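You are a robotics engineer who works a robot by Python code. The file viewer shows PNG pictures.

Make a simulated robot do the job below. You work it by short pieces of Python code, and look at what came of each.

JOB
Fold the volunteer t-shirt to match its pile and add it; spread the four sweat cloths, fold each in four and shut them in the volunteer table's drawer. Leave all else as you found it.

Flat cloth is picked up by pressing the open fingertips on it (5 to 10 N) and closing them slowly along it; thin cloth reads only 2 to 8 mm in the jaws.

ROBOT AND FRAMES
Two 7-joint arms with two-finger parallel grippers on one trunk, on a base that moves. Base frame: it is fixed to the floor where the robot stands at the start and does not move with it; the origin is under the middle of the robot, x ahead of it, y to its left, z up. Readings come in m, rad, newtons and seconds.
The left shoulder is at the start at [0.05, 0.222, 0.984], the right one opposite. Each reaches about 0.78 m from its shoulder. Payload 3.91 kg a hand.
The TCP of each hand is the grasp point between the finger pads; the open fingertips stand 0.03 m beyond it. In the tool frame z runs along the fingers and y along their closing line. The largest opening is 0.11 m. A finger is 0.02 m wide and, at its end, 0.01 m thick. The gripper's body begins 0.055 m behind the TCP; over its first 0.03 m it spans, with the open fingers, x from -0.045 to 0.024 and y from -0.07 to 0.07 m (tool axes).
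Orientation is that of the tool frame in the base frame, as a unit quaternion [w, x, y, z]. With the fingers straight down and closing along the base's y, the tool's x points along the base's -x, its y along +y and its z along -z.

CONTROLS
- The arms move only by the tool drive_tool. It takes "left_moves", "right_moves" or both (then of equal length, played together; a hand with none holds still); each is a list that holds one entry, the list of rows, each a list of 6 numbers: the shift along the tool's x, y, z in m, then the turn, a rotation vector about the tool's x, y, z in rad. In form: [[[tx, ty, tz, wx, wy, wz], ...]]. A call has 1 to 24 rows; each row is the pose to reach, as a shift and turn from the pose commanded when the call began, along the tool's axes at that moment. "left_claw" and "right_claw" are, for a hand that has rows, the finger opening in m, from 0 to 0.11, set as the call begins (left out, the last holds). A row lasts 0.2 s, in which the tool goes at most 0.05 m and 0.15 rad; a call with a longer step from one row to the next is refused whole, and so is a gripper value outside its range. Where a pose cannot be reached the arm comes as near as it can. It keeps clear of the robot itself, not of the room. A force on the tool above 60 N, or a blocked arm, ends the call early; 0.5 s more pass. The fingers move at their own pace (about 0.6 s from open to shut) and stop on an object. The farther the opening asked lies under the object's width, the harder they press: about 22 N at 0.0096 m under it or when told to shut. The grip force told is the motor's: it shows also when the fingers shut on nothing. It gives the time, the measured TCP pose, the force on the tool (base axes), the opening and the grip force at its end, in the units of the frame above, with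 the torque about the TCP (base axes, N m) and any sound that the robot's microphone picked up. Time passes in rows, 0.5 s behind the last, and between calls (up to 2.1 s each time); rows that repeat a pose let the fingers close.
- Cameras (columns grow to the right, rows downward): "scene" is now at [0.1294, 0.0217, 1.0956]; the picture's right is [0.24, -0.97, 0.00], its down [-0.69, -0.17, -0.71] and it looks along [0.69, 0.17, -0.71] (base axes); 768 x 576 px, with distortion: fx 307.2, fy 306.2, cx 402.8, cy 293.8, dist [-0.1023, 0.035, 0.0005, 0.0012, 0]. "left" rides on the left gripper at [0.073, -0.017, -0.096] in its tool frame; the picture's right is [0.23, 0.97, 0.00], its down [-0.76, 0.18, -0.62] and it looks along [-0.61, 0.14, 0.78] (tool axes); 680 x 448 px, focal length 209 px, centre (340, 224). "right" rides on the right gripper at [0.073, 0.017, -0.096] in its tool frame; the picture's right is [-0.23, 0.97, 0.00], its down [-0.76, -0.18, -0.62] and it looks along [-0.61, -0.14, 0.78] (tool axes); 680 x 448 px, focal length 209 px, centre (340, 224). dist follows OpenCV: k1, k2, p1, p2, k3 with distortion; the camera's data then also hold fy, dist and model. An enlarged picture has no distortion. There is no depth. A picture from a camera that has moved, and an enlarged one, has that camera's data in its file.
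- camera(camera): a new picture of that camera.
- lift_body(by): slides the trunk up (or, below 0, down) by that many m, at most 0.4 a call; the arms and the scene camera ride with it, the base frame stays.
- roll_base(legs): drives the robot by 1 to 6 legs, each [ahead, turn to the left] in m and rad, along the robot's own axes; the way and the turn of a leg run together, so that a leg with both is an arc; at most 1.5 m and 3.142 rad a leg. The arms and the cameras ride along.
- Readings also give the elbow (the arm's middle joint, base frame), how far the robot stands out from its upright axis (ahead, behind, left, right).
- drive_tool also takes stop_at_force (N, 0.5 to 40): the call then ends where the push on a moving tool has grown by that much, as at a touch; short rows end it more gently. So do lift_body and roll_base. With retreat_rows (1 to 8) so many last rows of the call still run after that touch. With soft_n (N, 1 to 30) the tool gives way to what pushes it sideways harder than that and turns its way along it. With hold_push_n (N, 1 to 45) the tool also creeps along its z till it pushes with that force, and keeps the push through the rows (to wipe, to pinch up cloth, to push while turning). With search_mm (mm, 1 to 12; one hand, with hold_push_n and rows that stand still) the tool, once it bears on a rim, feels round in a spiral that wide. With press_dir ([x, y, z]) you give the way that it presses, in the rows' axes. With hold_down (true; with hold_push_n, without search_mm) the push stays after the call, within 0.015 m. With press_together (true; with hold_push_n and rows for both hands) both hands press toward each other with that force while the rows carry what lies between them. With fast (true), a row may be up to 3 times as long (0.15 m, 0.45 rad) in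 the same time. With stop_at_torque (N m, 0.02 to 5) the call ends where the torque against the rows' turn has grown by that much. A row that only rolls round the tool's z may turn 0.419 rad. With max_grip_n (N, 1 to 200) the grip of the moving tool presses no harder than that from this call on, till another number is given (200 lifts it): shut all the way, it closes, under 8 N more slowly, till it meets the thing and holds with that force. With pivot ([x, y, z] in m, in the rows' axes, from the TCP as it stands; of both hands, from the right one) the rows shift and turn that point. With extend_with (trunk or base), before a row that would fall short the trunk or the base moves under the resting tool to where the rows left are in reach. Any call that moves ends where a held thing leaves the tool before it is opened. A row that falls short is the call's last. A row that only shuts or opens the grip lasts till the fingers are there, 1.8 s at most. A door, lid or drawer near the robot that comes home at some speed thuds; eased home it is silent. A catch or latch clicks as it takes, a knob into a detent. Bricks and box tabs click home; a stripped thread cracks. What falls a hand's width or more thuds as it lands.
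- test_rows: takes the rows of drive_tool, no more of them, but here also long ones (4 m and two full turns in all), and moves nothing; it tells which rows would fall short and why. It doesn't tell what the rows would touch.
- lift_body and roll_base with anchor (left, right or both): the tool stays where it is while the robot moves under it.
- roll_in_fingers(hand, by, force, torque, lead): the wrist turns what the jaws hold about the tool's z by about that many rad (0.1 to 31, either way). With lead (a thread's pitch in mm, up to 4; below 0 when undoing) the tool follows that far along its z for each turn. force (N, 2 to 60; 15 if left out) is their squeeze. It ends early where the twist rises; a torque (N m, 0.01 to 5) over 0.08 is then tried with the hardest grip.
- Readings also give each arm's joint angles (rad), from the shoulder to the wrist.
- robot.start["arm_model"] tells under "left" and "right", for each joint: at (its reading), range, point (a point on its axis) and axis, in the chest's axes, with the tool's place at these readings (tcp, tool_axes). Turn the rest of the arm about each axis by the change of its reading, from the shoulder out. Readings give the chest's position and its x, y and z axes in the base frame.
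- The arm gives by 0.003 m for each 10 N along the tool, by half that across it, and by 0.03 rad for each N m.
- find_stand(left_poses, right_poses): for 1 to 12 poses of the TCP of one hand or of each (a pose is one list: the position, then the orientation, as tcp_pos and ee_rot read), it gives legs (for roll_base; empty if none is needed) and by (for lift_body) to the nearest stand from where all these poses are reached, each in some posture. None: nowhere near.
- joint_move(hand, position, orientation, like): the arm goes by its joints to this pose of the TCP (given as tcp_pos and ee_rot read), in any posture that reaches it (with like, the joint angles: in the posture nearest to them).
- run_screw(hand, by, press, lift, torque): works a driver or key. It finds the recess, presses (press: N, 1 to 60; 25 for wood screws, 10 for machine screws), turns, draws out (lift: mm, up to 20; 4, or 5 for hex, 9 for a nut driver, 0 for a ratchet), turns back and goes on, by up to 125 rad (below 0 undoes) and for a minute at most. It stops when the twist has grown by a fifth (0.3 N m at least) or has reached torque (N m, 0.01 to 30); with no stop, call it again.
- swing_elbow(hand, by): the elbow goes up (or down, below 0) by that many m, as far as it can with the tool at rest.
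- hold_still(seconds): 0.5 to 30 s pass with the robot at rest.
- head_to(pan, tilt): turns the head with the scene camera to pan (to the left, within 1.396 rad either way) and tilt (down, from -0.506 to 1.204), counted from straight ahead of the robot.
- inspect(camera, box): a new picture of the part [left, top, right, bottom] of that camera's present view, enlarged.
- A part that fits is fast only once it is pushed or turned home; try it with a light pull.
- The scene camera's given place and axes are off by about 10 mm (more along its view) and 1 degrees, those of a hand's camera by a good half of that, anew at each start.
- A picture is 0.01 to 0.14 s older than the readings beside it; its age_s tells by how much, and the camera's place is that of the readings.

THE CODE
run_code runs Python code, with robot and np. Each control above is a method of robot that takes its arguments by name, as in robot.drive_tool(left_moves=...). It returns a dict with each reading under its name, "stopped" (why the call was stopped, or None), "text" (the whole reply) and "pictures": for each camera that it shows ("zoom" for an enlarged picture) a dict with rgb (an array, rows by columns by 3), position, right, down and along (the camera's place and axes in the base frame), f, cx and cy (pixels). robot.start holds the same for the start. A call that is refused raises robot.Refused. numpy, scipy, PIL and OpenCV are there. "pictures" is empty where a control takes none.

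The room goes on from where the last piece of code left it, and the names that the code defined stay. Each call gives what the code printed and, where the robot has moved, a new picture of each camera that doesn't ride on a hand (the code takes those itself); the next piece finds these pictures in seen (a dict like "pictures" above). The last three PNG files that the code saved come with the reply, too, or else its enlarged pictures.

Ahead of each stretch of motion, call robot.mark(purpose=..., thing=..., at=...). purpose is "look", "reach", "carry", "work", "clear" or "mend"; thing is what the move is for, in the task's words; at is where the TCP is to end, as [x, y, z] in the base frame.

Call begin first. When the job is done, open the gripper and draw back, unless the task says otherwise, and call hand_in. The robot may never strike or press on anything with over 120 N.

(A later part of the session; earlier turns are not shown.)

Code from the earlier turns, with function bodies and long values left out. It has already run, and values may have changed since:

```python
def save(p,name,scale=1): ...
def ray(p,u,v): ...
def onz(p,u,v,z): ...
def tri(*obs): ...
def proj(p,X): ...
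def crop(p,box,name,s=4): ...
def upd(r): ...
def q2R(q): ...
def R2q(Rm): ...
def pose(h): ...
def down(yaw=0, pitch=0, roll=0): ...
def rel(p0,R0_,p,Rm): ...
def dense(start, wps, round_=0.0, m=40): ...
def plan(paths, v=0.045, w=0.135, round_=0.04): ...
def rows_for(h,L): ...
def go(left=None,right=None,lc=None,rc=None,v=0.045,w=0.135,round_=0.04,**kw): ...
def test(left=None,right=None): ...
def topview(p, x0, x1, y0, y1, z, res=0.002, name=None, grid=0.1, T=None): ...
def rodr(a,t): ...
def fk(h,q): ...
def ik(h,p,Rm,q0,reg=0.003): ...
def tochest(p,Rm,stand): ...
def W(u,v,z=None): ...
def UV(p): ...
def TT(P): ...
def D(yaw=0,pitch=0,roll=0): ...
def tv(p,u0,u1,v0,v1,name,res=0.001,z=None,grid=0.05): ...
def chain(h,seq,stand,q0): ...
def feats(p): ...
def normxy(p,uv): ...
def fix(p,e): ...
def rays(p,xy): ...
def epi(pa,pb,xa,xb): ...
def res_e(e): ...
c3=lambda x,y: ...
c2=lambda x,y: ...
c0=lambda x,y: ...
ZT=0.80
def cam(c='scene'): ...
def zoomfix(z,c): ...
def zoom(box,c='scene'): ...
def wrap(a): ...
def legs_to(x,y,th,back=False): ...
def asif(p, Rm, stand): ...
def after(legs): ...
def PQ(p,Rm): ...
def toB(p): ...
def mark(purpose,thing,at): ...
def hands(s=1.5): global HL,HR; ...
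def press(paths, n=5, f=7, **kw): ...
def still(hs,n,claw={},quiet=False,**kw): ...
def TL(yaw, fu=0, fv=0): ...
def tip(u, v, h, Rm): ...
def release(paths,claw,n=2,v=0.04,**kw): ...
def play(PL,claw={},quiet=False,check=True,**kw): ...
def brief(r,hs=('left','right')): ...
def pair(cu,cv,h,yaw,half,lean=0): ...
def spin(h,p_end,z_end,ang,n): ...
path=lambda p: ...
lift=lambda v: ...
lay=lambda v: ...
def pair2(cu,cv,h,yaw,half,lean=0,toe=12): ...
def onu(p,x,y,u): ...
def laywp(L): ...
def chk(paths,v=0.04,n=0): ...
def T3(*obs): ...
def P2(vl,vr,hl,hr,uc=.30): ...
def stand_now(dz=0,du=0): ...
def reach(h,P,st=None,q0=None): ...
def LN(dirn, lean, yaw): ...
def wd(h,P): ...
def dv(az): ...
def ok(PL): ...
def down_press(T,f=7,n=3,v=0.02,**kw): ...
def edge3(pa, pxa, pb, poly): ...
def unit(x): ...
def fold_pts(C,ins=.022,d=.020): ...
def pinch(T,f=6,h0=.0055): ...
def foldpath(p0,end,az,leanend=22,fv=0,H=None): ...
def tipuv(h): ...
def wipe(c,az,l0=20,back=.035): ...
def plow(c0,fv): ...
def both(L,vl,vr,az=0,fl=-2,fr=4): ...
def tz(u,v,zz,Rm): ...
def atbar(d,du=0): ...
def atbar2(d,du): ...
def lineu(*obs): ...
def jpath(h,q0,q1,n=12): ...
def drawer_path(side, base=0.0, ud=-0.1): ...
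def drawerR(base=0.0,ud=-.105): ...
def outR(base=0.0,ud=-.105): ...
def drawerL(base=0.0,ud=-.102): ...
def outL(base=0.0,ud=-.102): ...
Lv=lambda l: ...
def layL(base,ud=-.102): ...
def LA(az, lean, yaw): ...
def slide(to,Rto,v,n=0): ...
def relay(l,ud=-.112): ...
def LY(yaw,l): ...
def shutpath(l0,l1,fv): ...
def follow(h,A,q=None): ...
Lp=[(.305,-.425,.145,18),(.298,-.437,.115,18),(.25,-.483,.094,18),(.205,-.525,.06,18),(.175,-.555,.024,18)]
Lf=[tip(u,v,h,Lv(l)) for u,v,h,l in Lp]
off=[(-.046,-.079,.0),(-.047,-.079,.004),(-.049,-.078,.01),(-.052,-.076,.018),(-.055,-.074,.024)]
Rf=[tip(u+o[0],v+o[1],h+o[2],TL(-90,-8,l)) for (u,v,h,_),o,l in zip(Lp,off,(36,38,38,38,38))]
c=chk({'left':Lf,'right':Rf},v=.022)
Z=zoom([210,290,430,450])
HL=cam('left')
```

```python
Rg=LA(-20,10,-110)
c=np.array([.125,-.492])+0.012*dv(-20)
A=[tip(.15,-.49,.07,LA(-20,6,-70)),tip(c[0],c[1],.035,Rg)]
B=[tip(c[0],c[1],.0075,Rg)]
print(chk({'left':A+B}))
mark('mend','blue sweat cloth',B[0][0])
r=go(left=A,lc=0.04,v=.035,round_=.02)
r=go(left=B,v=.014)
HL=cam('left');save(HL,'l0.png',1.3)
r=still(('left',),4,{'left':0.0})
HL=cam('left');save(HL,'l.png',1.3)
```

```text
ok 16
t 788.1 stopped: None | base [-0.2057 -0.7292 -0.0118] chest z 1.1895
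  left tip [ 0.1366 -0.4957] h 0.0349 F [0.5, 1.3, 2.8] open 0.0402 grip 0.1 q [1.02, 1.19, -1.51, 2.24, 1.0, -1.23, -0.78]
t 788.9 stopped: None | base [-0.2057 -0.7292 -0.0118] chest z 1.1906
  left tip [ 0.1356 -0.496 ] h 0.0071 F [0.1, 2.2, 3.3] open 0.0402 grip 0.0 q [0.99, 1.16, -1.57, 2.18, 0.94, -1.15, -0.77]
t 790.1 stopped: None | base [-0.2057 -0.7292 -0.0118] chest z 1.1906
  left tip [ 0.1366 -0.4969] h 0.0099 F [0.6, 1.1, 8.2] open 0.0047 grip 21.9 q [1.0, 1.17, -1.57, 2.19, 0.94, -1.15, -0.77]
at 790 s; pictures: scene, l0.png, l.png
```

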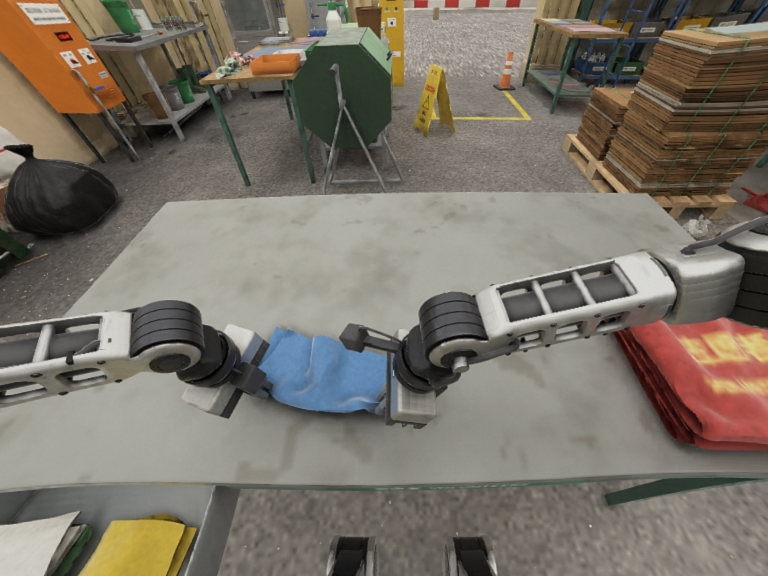

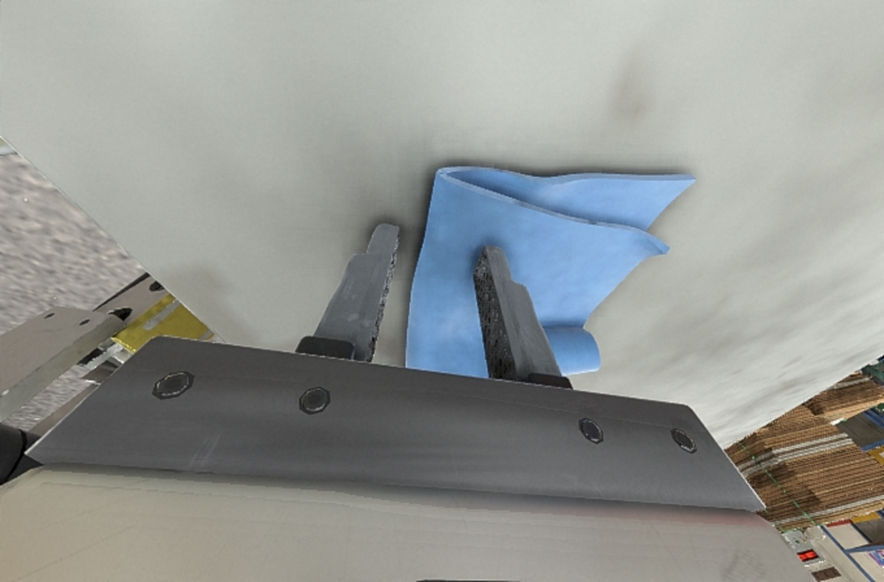

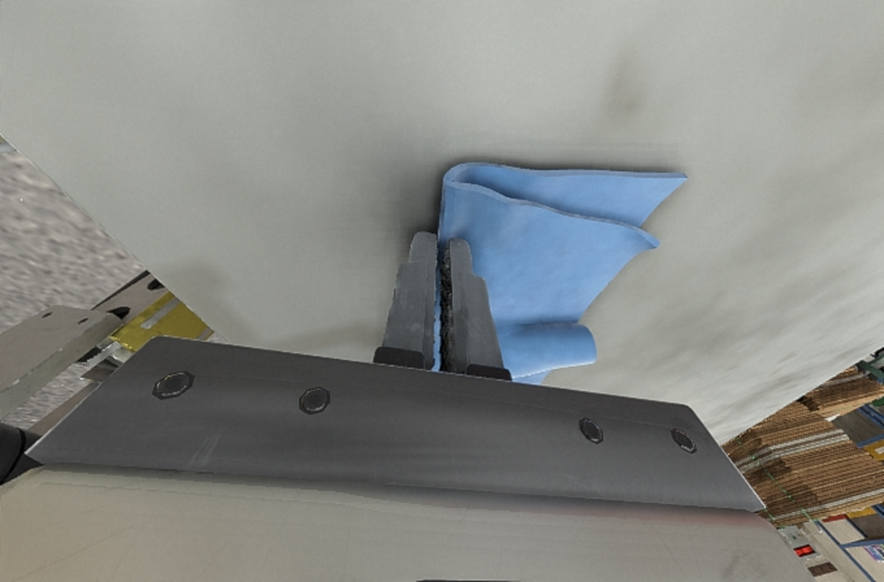

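```python
vl,vr=-.452,-.654
Lf=[tip(.165,-.485,.06,TL(-103,10,-2)),tip(.21,-.465,.125,TL(-94,18,-2)),tip(.25,vl,.152,TL(-90,24,-2))]
Rf=[tip(.145,-.684,.065,TL(-90,8,20)),tip(.205,-.667,.127,TL(-90,18,18)),tip(.25,vr,.154,TL(-90,24,16))]
c=chk({'left':Lf,'right':Rf},v=.03);print(c)
if c.startswith('ok'):
    mark('mend','blue sweat cloth',Lf[-1][0])
    r=go(left=Lf,right=Rf,v=0.028)
    hands(1.3)
    Z=zoom([190,250,400,370]);save(Z,'z.png',1.2)
```

```text
ok 7
t 792.0 stopped: None | base [-0.2058 -0.7291 -0.0118] chest z 1.1905
  left tip [ 0.2501 -0.4519] h 0.1498 F [-0.2, 0.4, 2.2] open 0.0035 grip 22.5 q [1.22, 1.23, -1.31, 2.11, 1.12, -1.28, -0.65]
  right tip [ 0.2509 -0.6538] h 0.1537 F [-0.5, 3.6, -0.7] open 0.0047 grip 21.1 q [1.56, 0.2, -1.7, 1.76, -2.05, 1.17, 0.09]
at 794 s; pictures: scene, h.png, z.png
```

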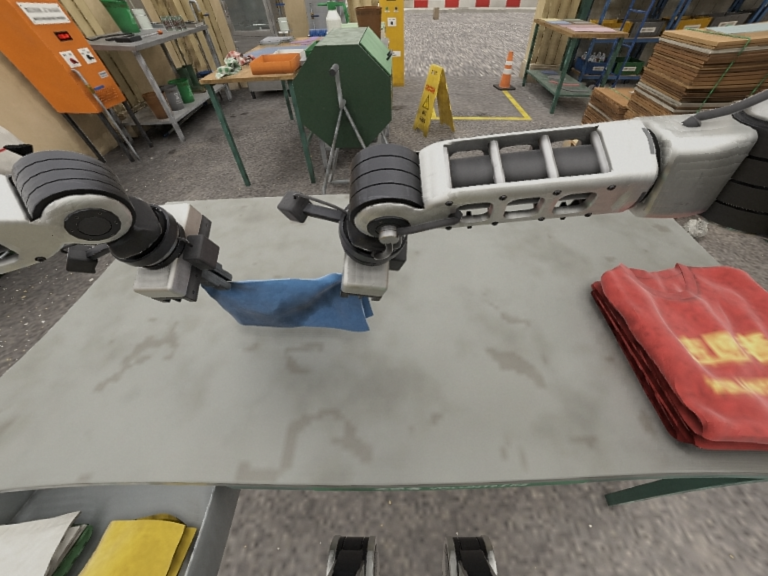

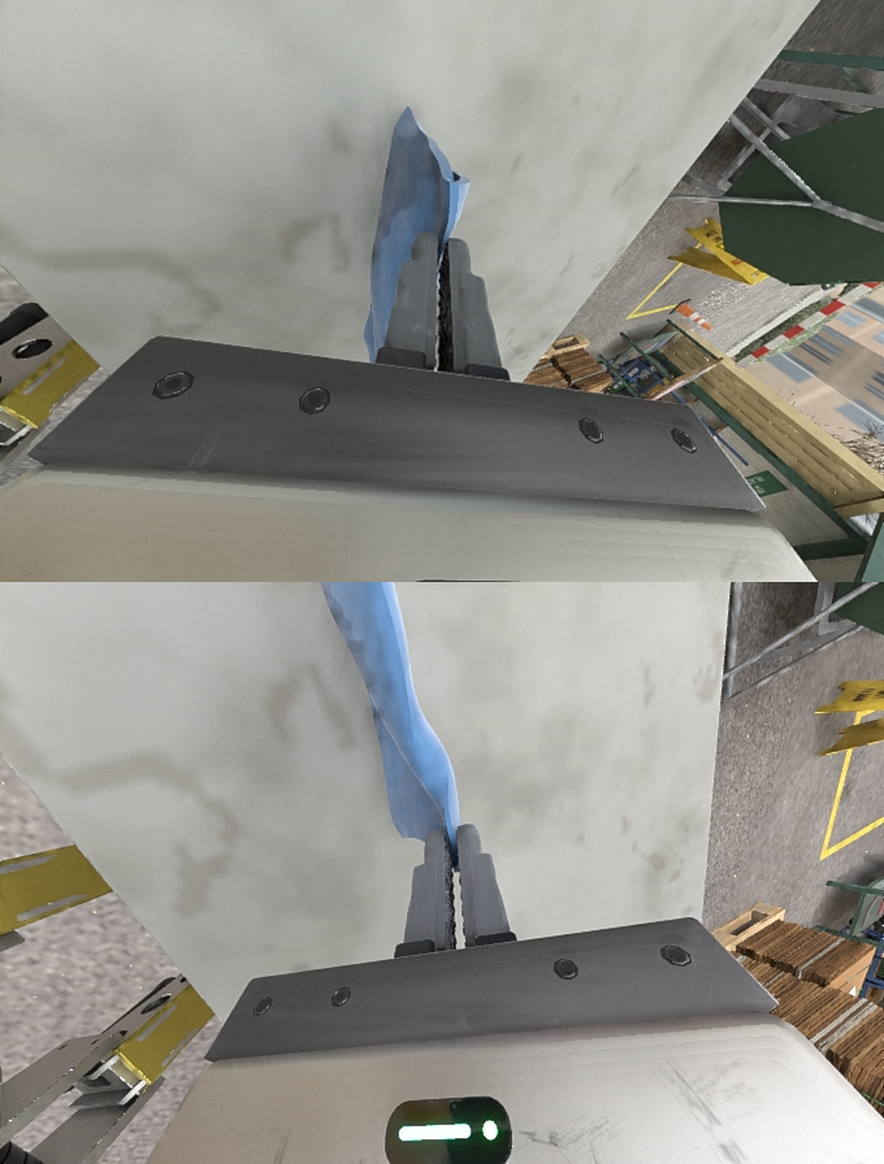

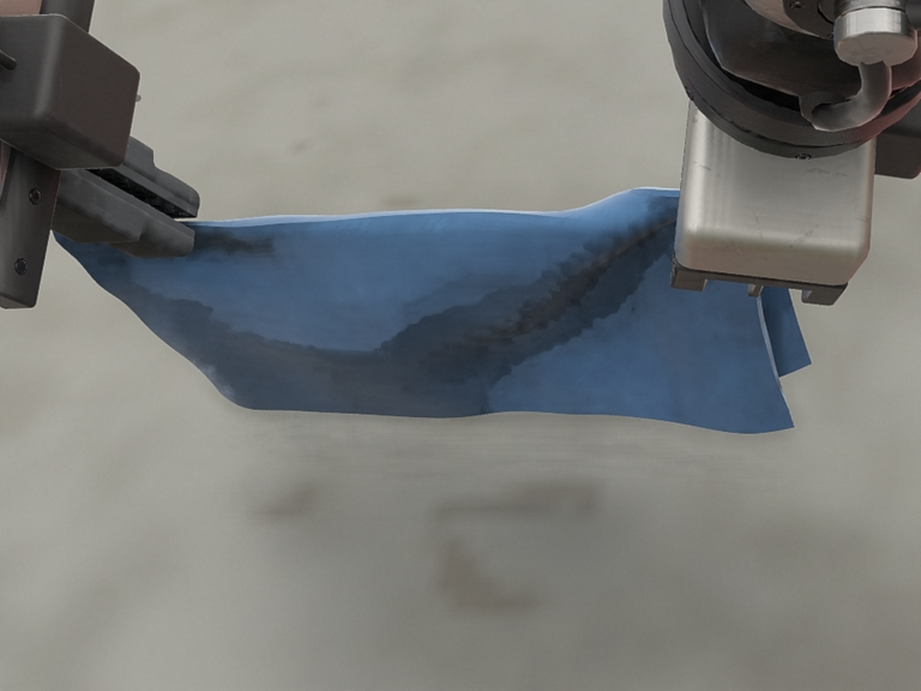

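```python
vl,vr=-.449,-.656
L=[(.255,.12,26),(.208,.088,28),(.155,.044,28),(.11,.017,28)]
Lf,Rf=both(L,vl,vr,fl=-2,fr=14)
r=go(left=Lf,right=Rf,v=0.025)
hands(1.3)
S=cam();tv(S,-.02,.40,-.80,-.30,'b.png',res=0.0006,z=ZT+.008);
```

```text
t 796.1 stopped: None | base [-0.2057 -0.7292 -0.0118] chest z 1.1892
  left tip [ 0.1095 -0.4496] h 0.0169 F [0.9, 0.5, 3.0] open 0.0035 grip 21.8 q [0.76, 1.45, -1.6, 2.4, 0.31, -0.94, -0.16]
  right tip [ 0.1089 -0.6558] h 0.0170 F [1.3, 1.7, -1.1] open 0.0051 grip 21.4 q [1.27, 0.06, -2.02, 2.0, -2.62, 1.35, 0.63]
at 796 s; pictures: scene, h.png, b.png
```

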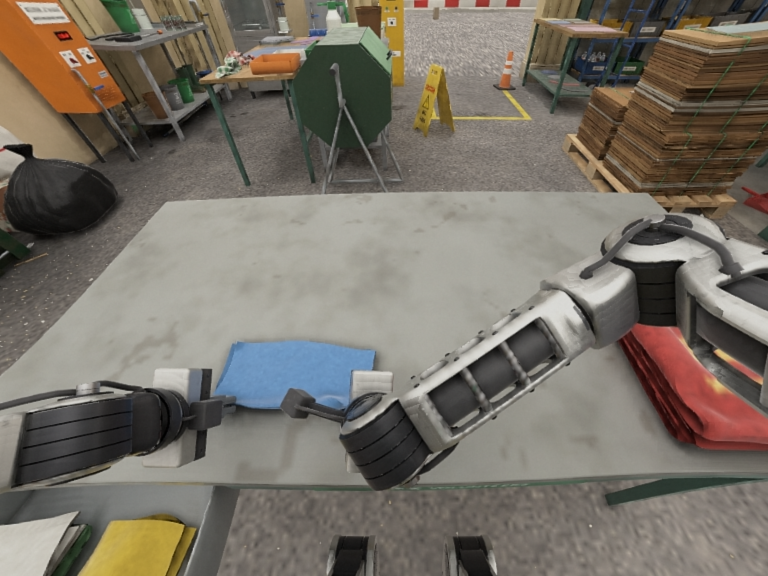

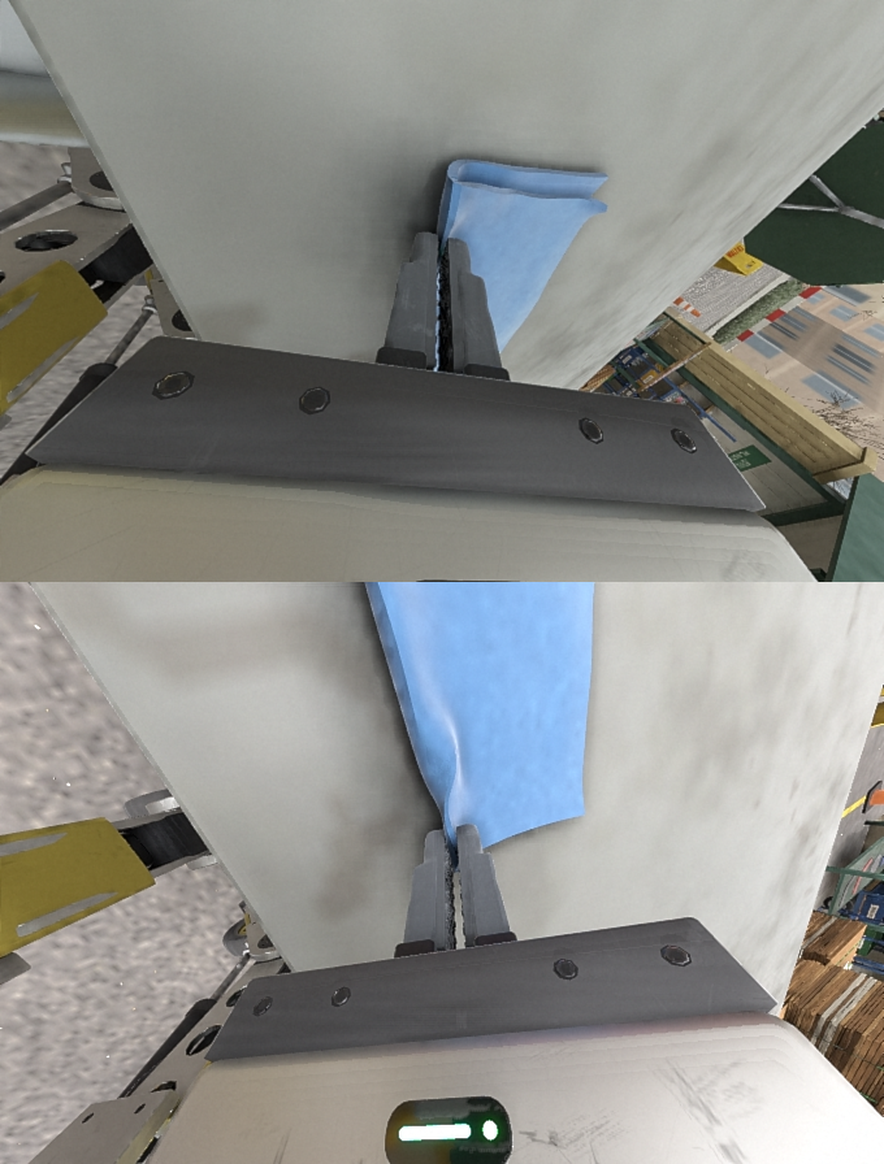

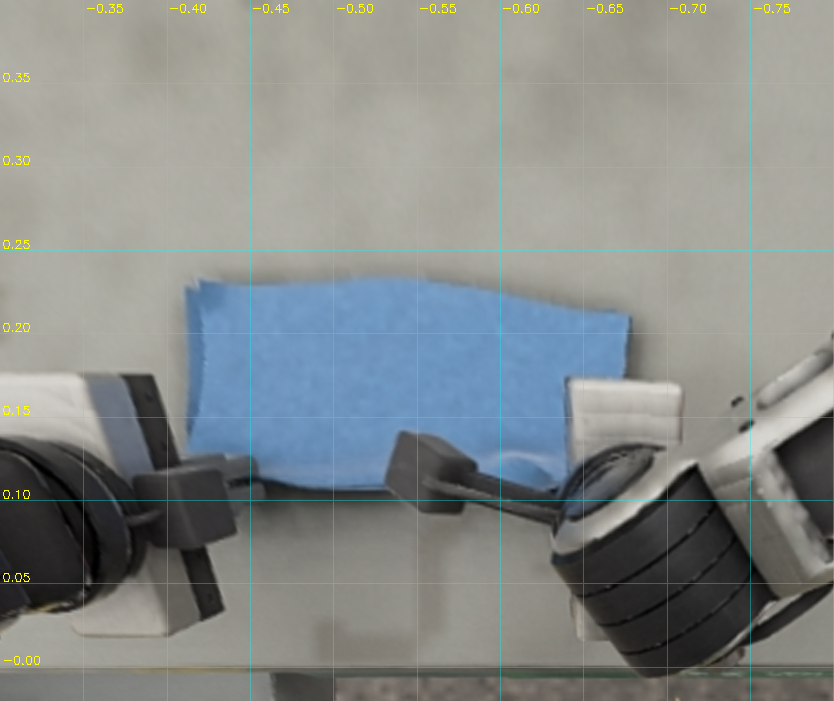

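```python
Lf,Rf=both([(.10,.034,22),(.096,.07,10)],vl,vr,fl=-2,fr=12)
mark('clear','blue sweat cloth',Lf[-1][0])
r=release({'left':Lf,'right':Rf},0.035,n=1,v=0.025)
R2=TL(0,0,0)
PLf=[tip(.13,-.475,.08,TL(-45,4,0)),tip(.163,-.546,.05,R2)];PRt=[tip(.15,-.78,.125,TL(-90,6,6)),tip(.19,-.90,.17,TL(-90,2,4))]
print(chk({'left':PLf,'right':PRt}))
mark('reach','blue sweat cloth',tip(.163,-.546,.0075,R2)[0])
r=go(left=PLf,right=PRt,lc=0.06,rc=0.08)
HL=cam('left');save(HL,'l.png',1.3)
tv(HL,.04,.32,-.73,-.37,'a.png',res=0.0005,z=ZT+.008,grid=.025);
Z=zoom([190,320,400,430]);tv(Z,.04,.32,-.73,-.37,'b.png',res=0.0005,z=ZT+.008,grid=.025);
```

```text
t 797.7 stopped: None | base [-0.2058 -0.7292 -0.0118] chest z 1.1892
  left tip [ 0.0959 -0.4484] h 0.0704 F [0.4, -0.1, 0.7] open 0.0355 grip 0.1 q [0.97, 1.47, -1.42, 2.42, 1.04, -1.21, -0.51]
  right tip [ 0.0961 -0.6562] h 0.0707 F [0.7, 0.5, -1.5] open 0.0347 grip 0.0 q [1.38, 0.13, -1.79, 2.0, -2.09, 1.3, 0.37]
ok 12
t 800.5 stopped: None | base [-0.2059 -0.7292 -0.0118] chest z 1.1881
  left tip [ 0.1627 -0.5463] h 0.0493 F [-1.3, 2.0, 2.0] open 0.0605 grip 0.1 q [1.02, 0.88, -1.34, 2.04, 1.18, -1.55, 1.13]
  right tip [ 0.1893 -0.8993] h 0.1704 F [0.0, 1.8, 0.0] open 0.0796 grip 0.1 q [1.65, 0.86, -1.66, 2.03, -1.54, 1.44, -0.42]
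at 800 s; pictures: scene, l.png, a.png, b.png
```

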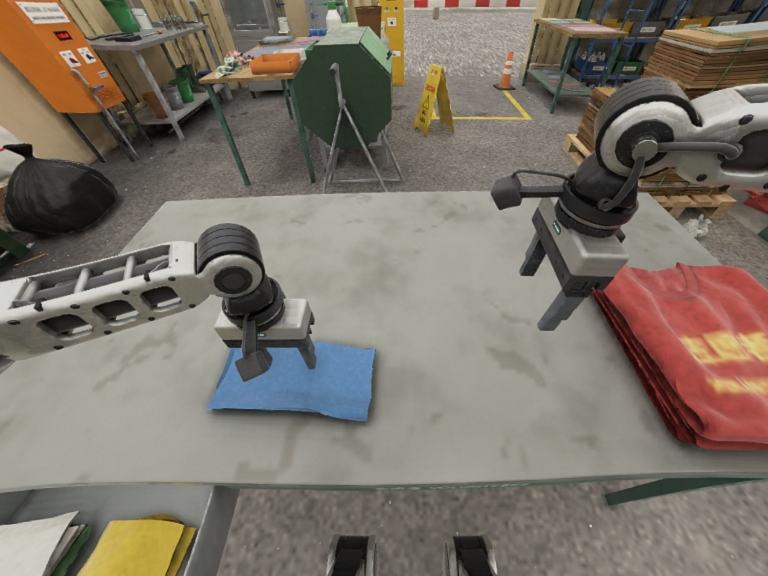

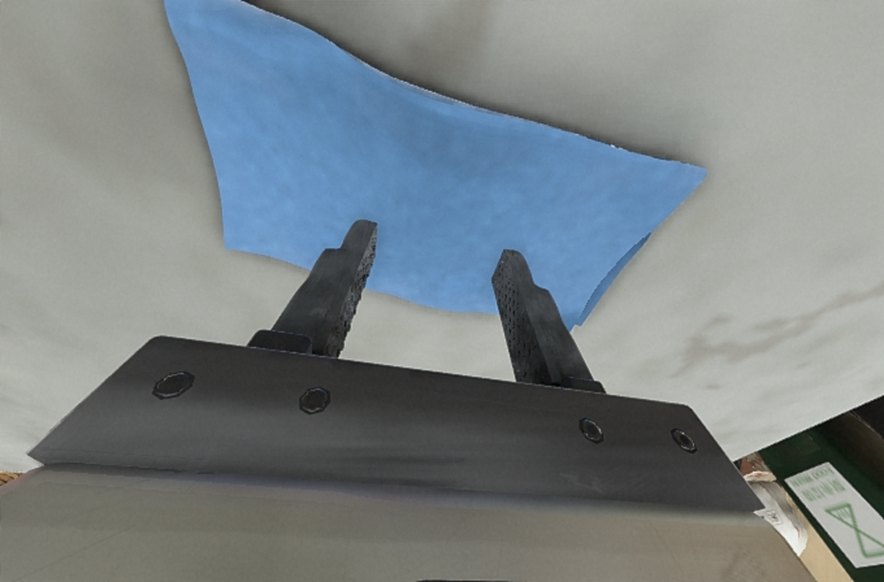

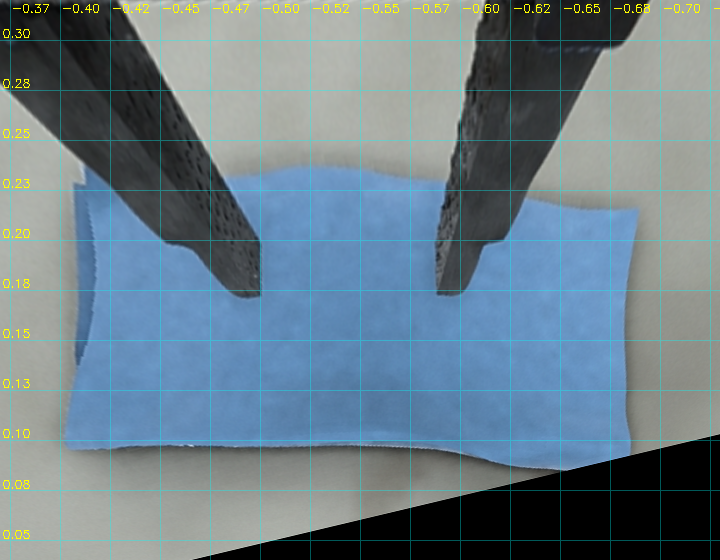

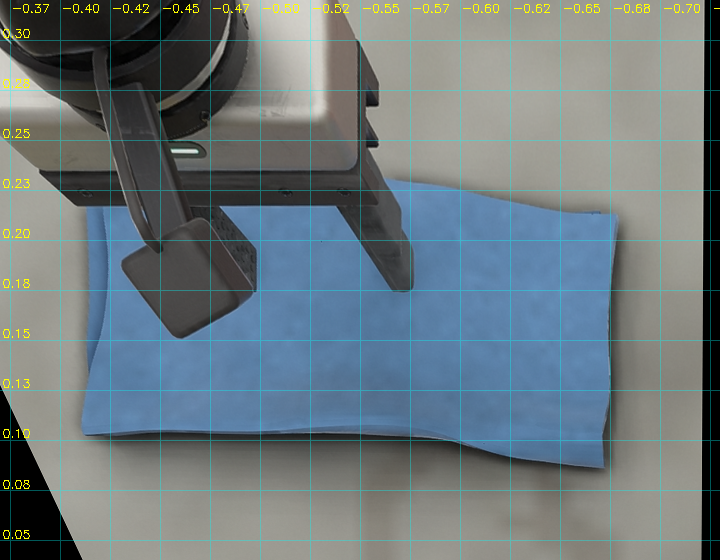

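```python
R2=TL(-3,0,0)
r=pinch({'left':((.169,-.548),R2)},f=9,h0=.0075)
HL=cam('left');save(HL,'l.png',1.3)
Z=zoom([190,300,400,430]);save(Z,'z.png',1.2)
```

```text
t 801.8 stopped: None | base [-0.2057 -0.7292 -0.0118] chest z 1.1902
  left tip [ 0.1692 -0.5485] h 0.0079 F [-0.3, 0.7, 3.9] open 0.0605 grip 0.0 q [0.97, 0.85, -1.4, 1.94, 1.1, -1.44, 1.04]
t 804.3 stopped: None | base [-0.2058 -0.7292 -0.0118] chest z 1.1902
  left tip [ 0.17   -0.5491] h 0.0076 F [2.7, 0.0, 8.4] open 0.0121 grip 20.8 q [0.97, 0.85, -1.4, 1.95, 1.09, -1.44, 1.05]
at 804 s; pictures: scene, l.png, z.png
```

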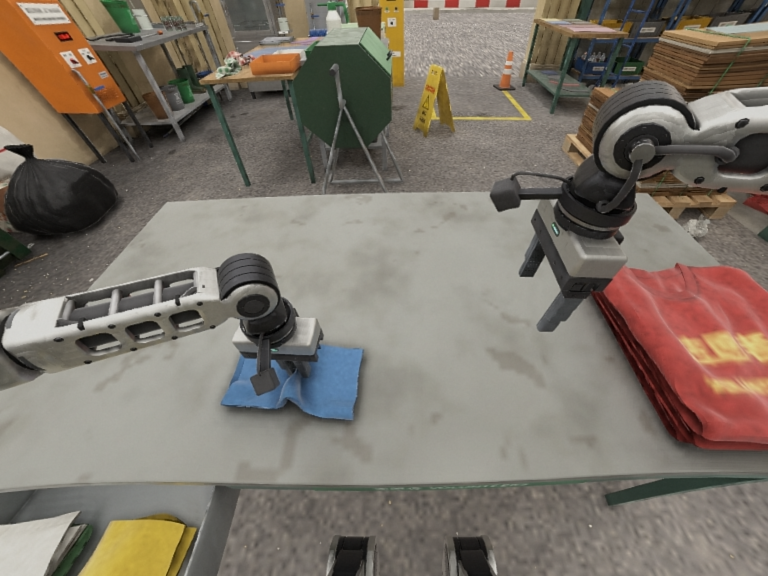

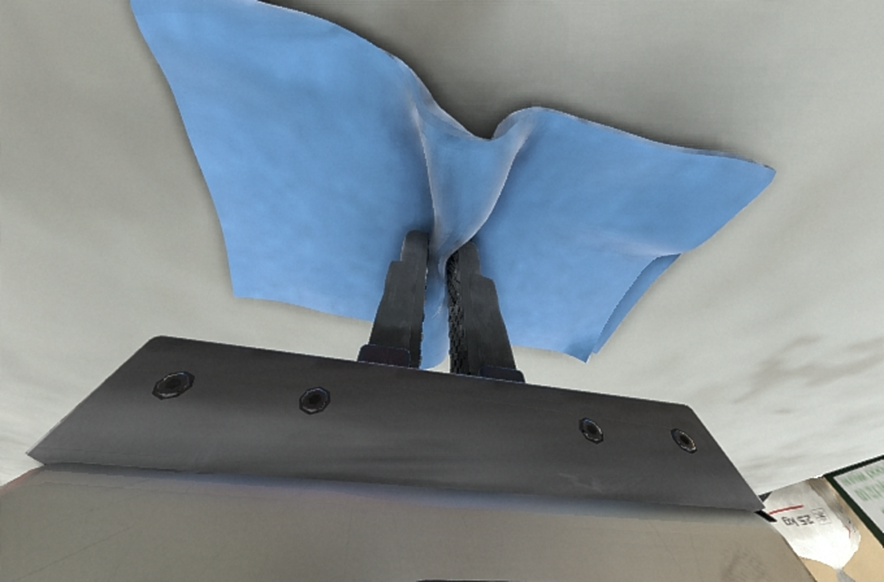

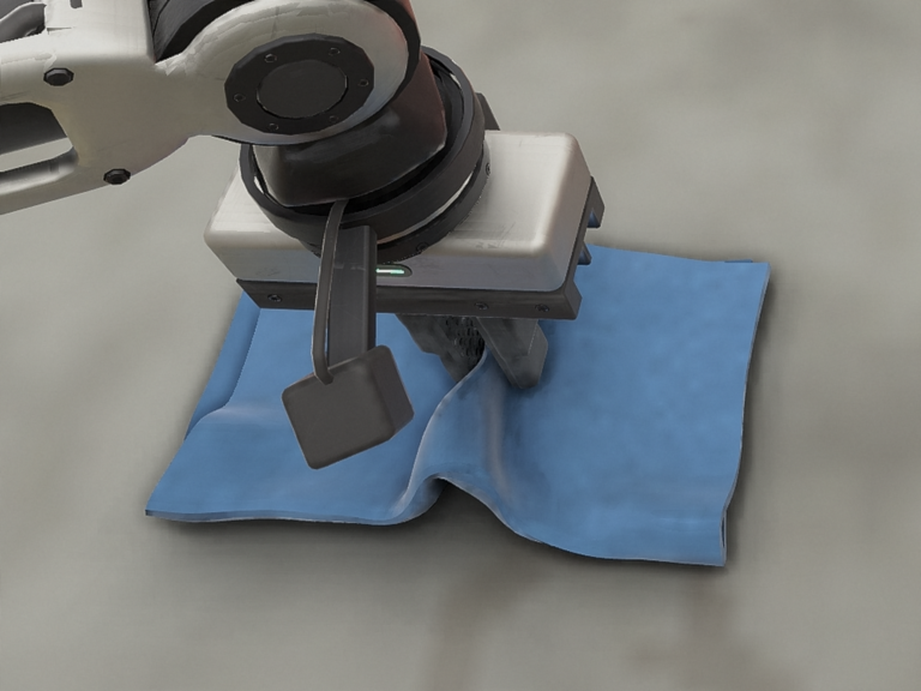

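```python
mark('work','blue sweat cloth',tip(.17,-.48,.15,TL(0,0,0))[0])
r=go(left=[tip(.169,-.547,.08,R2),tip(.17,-.48,.15,TL(0,0,0))],v=0.03)
Z=zoom([175,270,315,410]);save(Z,'z.png',1.2)
Z2=zoom([250,50,440,290],'left');save(Z2,'z2.png',1.2)
```

```text
t 806.1 stopped: None | base [-0.2058 -0.7292 -0.0118] chest z 1.1902
  left tip [ 0.1696 -0.4785] h 0.1464 F [-0.5, 0.7, -0.6] open 0.009 grip 22.2 q [1.16, 1.1, -1.18, 2.09, 1.44, -1.68, 0.96]
at 808 s; pictures: scene, z.png, z2.png
```

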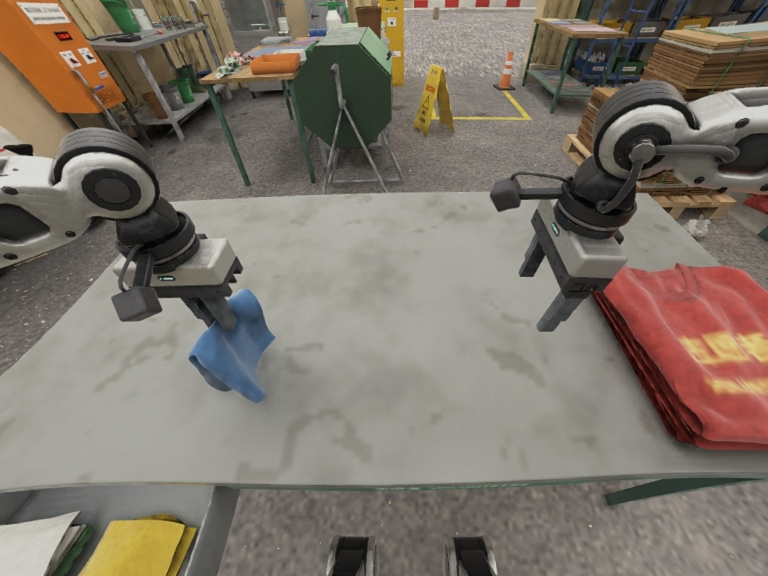

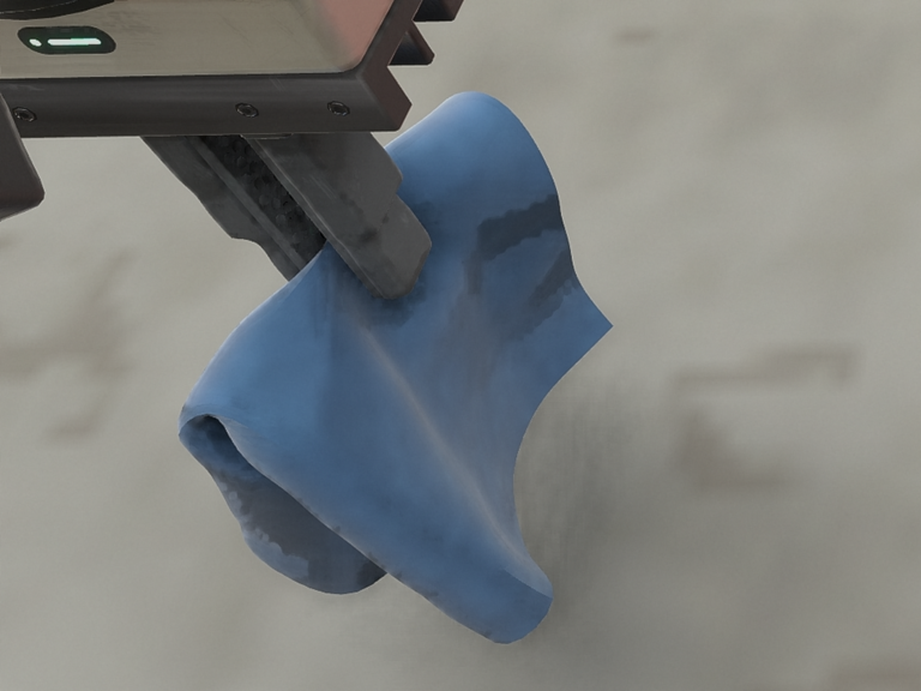

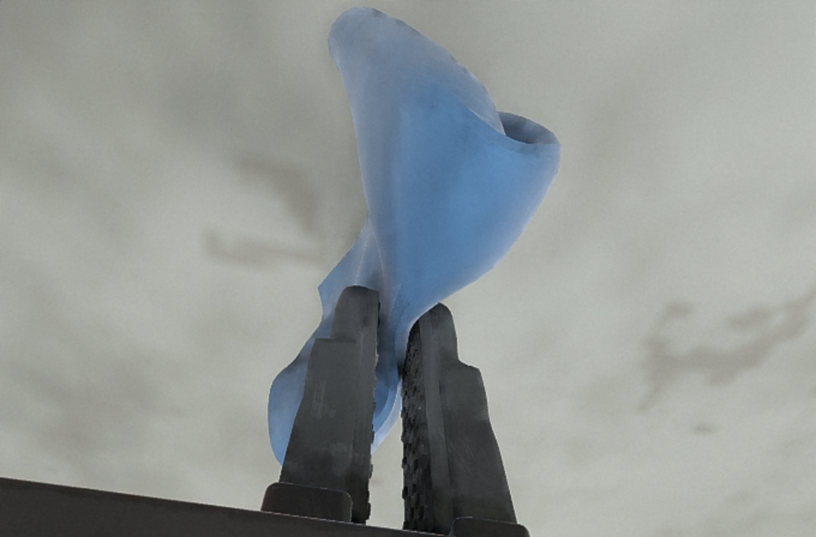

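```python
S=cam('scene');save(S,'s.png',1.5)
HL=cam('left');save(HL,'l.png',1.6)
Zd=zoom([20,490,230,576]);save(Zd,'z.png',1.2)
print(tipuv('left'),pose('left')[0])
```

```text
[ 0.1696 -0.4785] [ 0.699  -0.0702  0.9764]
at 811 s; pictures: s.png, l.png, z.png
```

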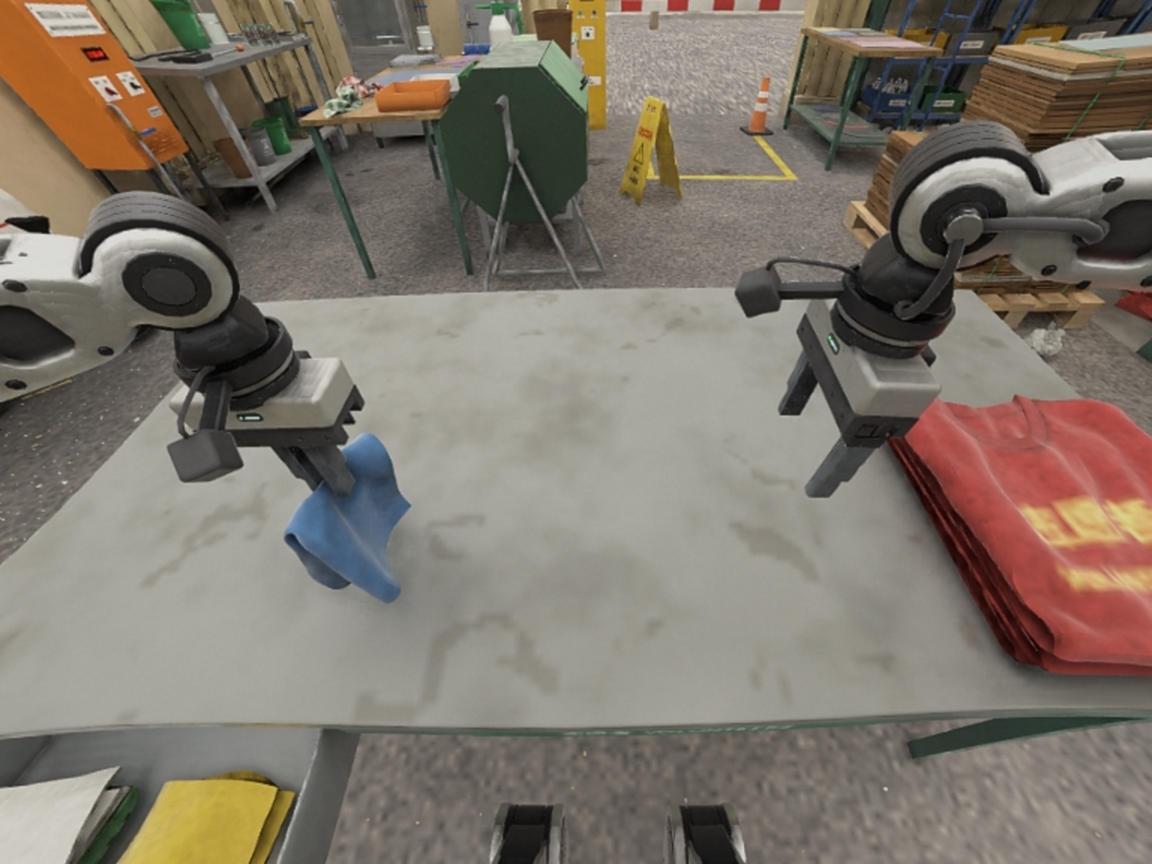

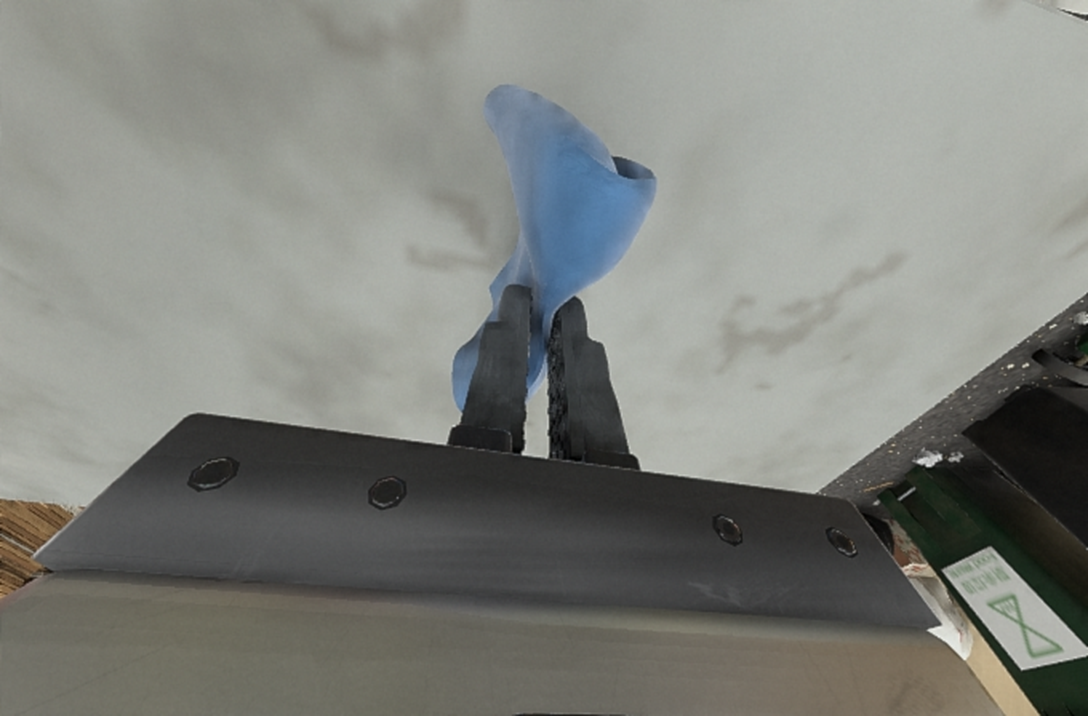

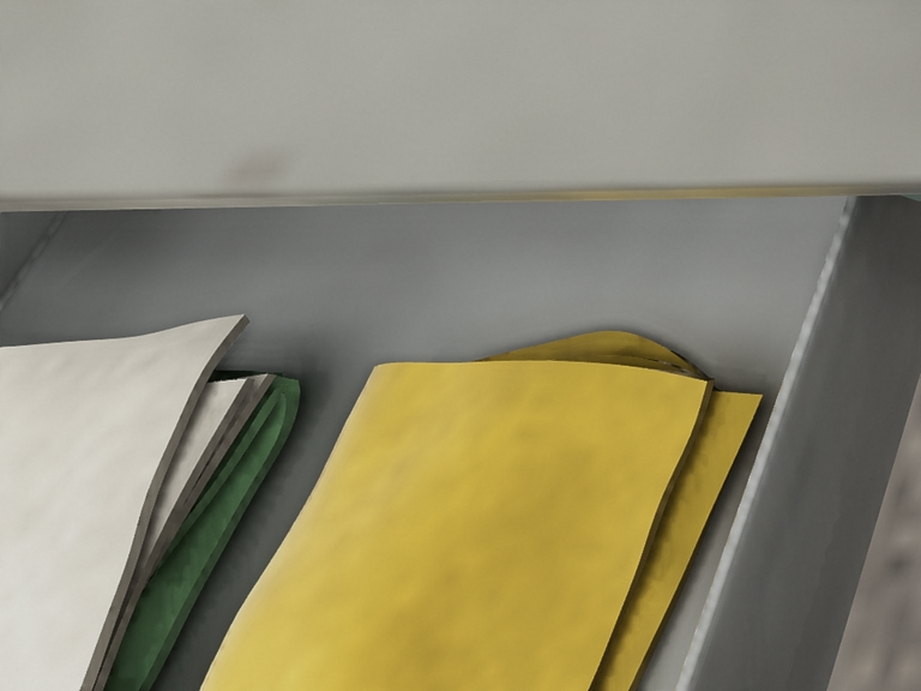

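```python
Z=zoom([160,270,320,420]);save(Z,'z.png',1.2)
ud=-.108
way=[tip(.0,-.37,.14,Lv(5)),tip(-.105,-.325,.125,Lv(13)),tz(ud,-.35,.848,Lv(22)),tz(ud,-.385,.822,Lv(26))]
print(chk({'left':way},v=.032))
for a in way: print(UV(a[0]+a[1].apply([0,0,.03])), (a[0]+a[1].apply([0,0,.03]))[2], a[1].apply([0,0,1]), UV(a[0]))
```

```text
ok 14
[-0.   -0.37] 0.9400000000000001 [ 0.0209 -0.0846 -0.9962] [-0.     -0.3674]
[-0.105 -0.325] 0.925 [ 0.0539 -0.2184 -0.9744] [-0.105  -0.3183]
[-0.108 -0.35 ] 0.848 [ 0.0897 -0.3637 -0.9272] [-0.108  -0.3388]
[-0.108 -0.385] 0.822 [ 0.1049 -0.4256 -0.8988] [-0.108  -0.3718]
at 811 s; pictures: scene, z.png
```

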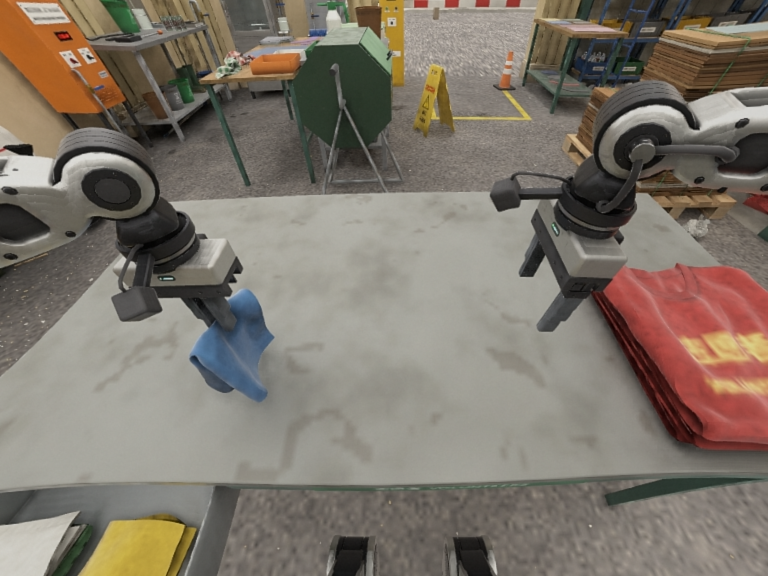

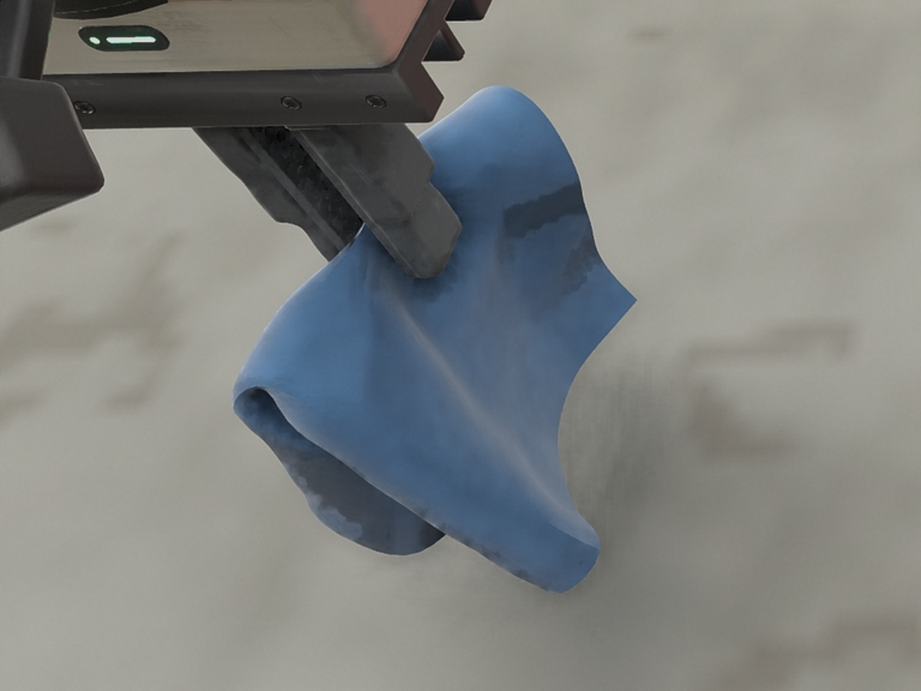

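```python
ud=-.108
way=[tip(.0,-.37,.145,Lv(5)),tip(-.105,-.325,.125,Lv(13)),tz(ud,-.35,.852,Lv(22)),tz(ud,-.385,.832,Lv(26))]
mark('carry','blue sweat cloth into the drawer',tz(ud,-.274,.726,Lv(20))[0])
r=go(left=way,v=.032)
HL=cam('left');save(HL,'l.png',1.6)
Zd=zoom([20,400,260,576]);save(Zd,'z.png',1.2)
```

```text
t 814.5 stopped: None | base [-0.2059 -0.7292 -0.0118] chest z 1.1902
  left tip [-0.1083 -0.3874] h 0.0311 F [-0.6, 0.8, 2.6] open 0.009 grip 22.0 q [1.18, 2.19, -2.14, 2.3, 1.71, -0.76, -0.19]
at 816 s; pictures: scene, l.png, z.png
```

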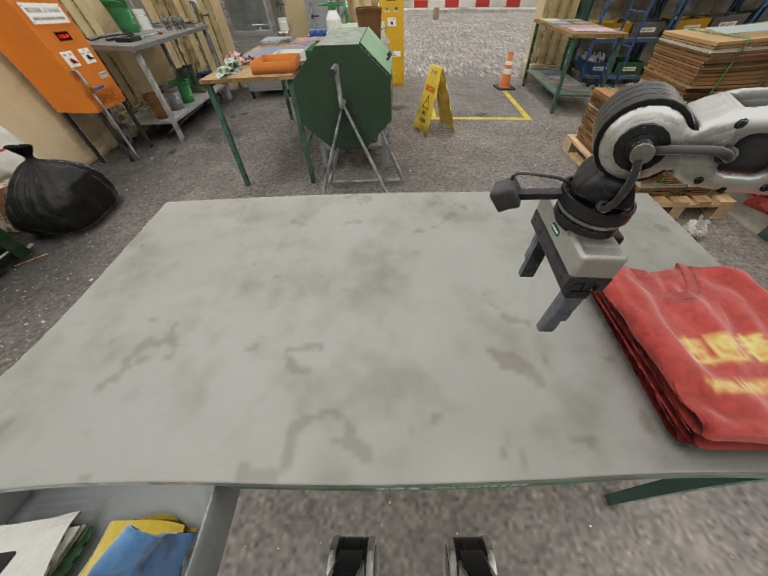

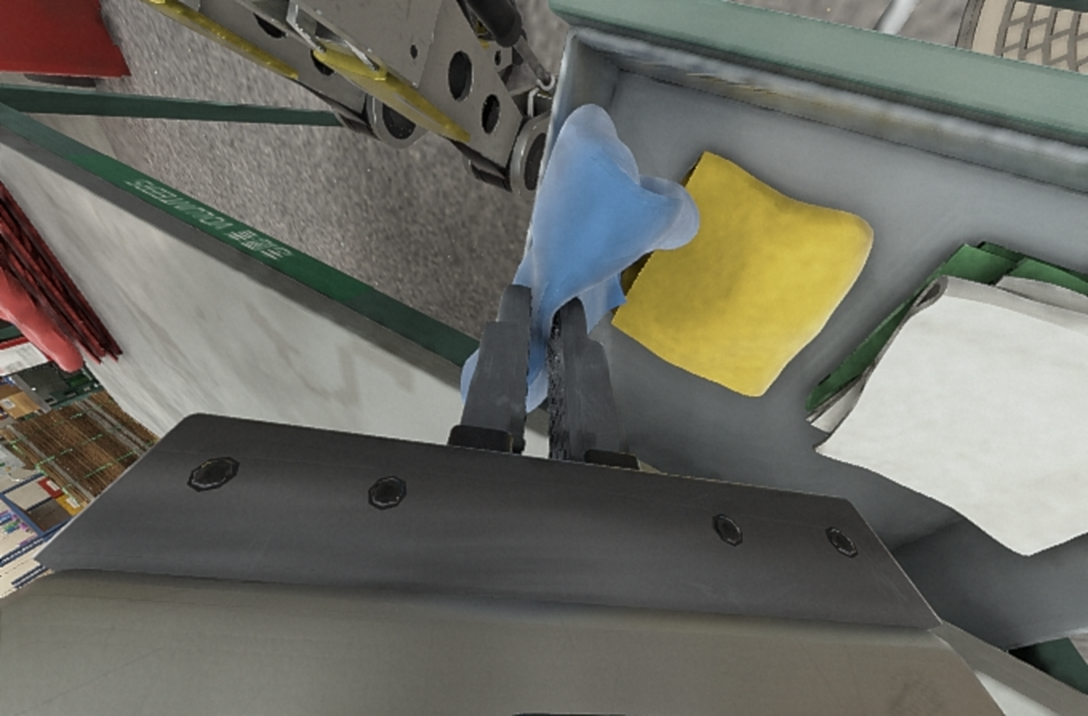

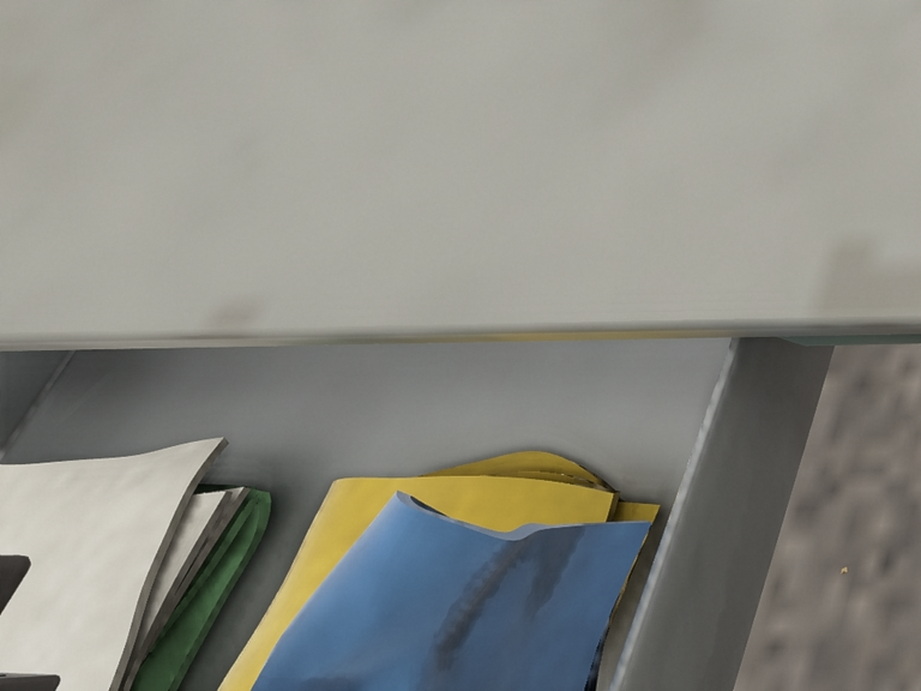

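```python
Z2=zoom([270,50,480,260],'left');save(Z2,'z2.png',1.4)
print(Z2['rgb'].shape)
print(T3((Zd,540,433),(HL,625/1.6,302/1.6)))
print(T3((Zd,540,433),(HL,590/1.6,331/1.6)))
print(T3((Zd,400/1.2,493/1.2),(HL,500/1.6,400/1.6)))
for nm,x,y in [('yel NR',706,153),('yel NL',870,228),('yel FL',760,396),('yel FR',612,322)]:
    print(nm,UV(onz(HL,x/1.6,y/1.6,.695)).round(3))
```

```text
(448, 680, 3)
(array([-0.0518, -0.3701, -0.1395]), array([0.0002, 0.0002]))
(array([-0.0455, -0.3891, -0.0929]), array([0.0102, 0.0102]))
(array([-0.051 , -0.394 ,  0.0398]), array([0.0034, 0.0034]))
yel NR [-0.176 -0.359]
yel NL [-0.166 -0.259]
yel FL [-0.04  -0.242]
yel FR [-0.046 -0.371]
at 818 s; pictures: z2.png
```

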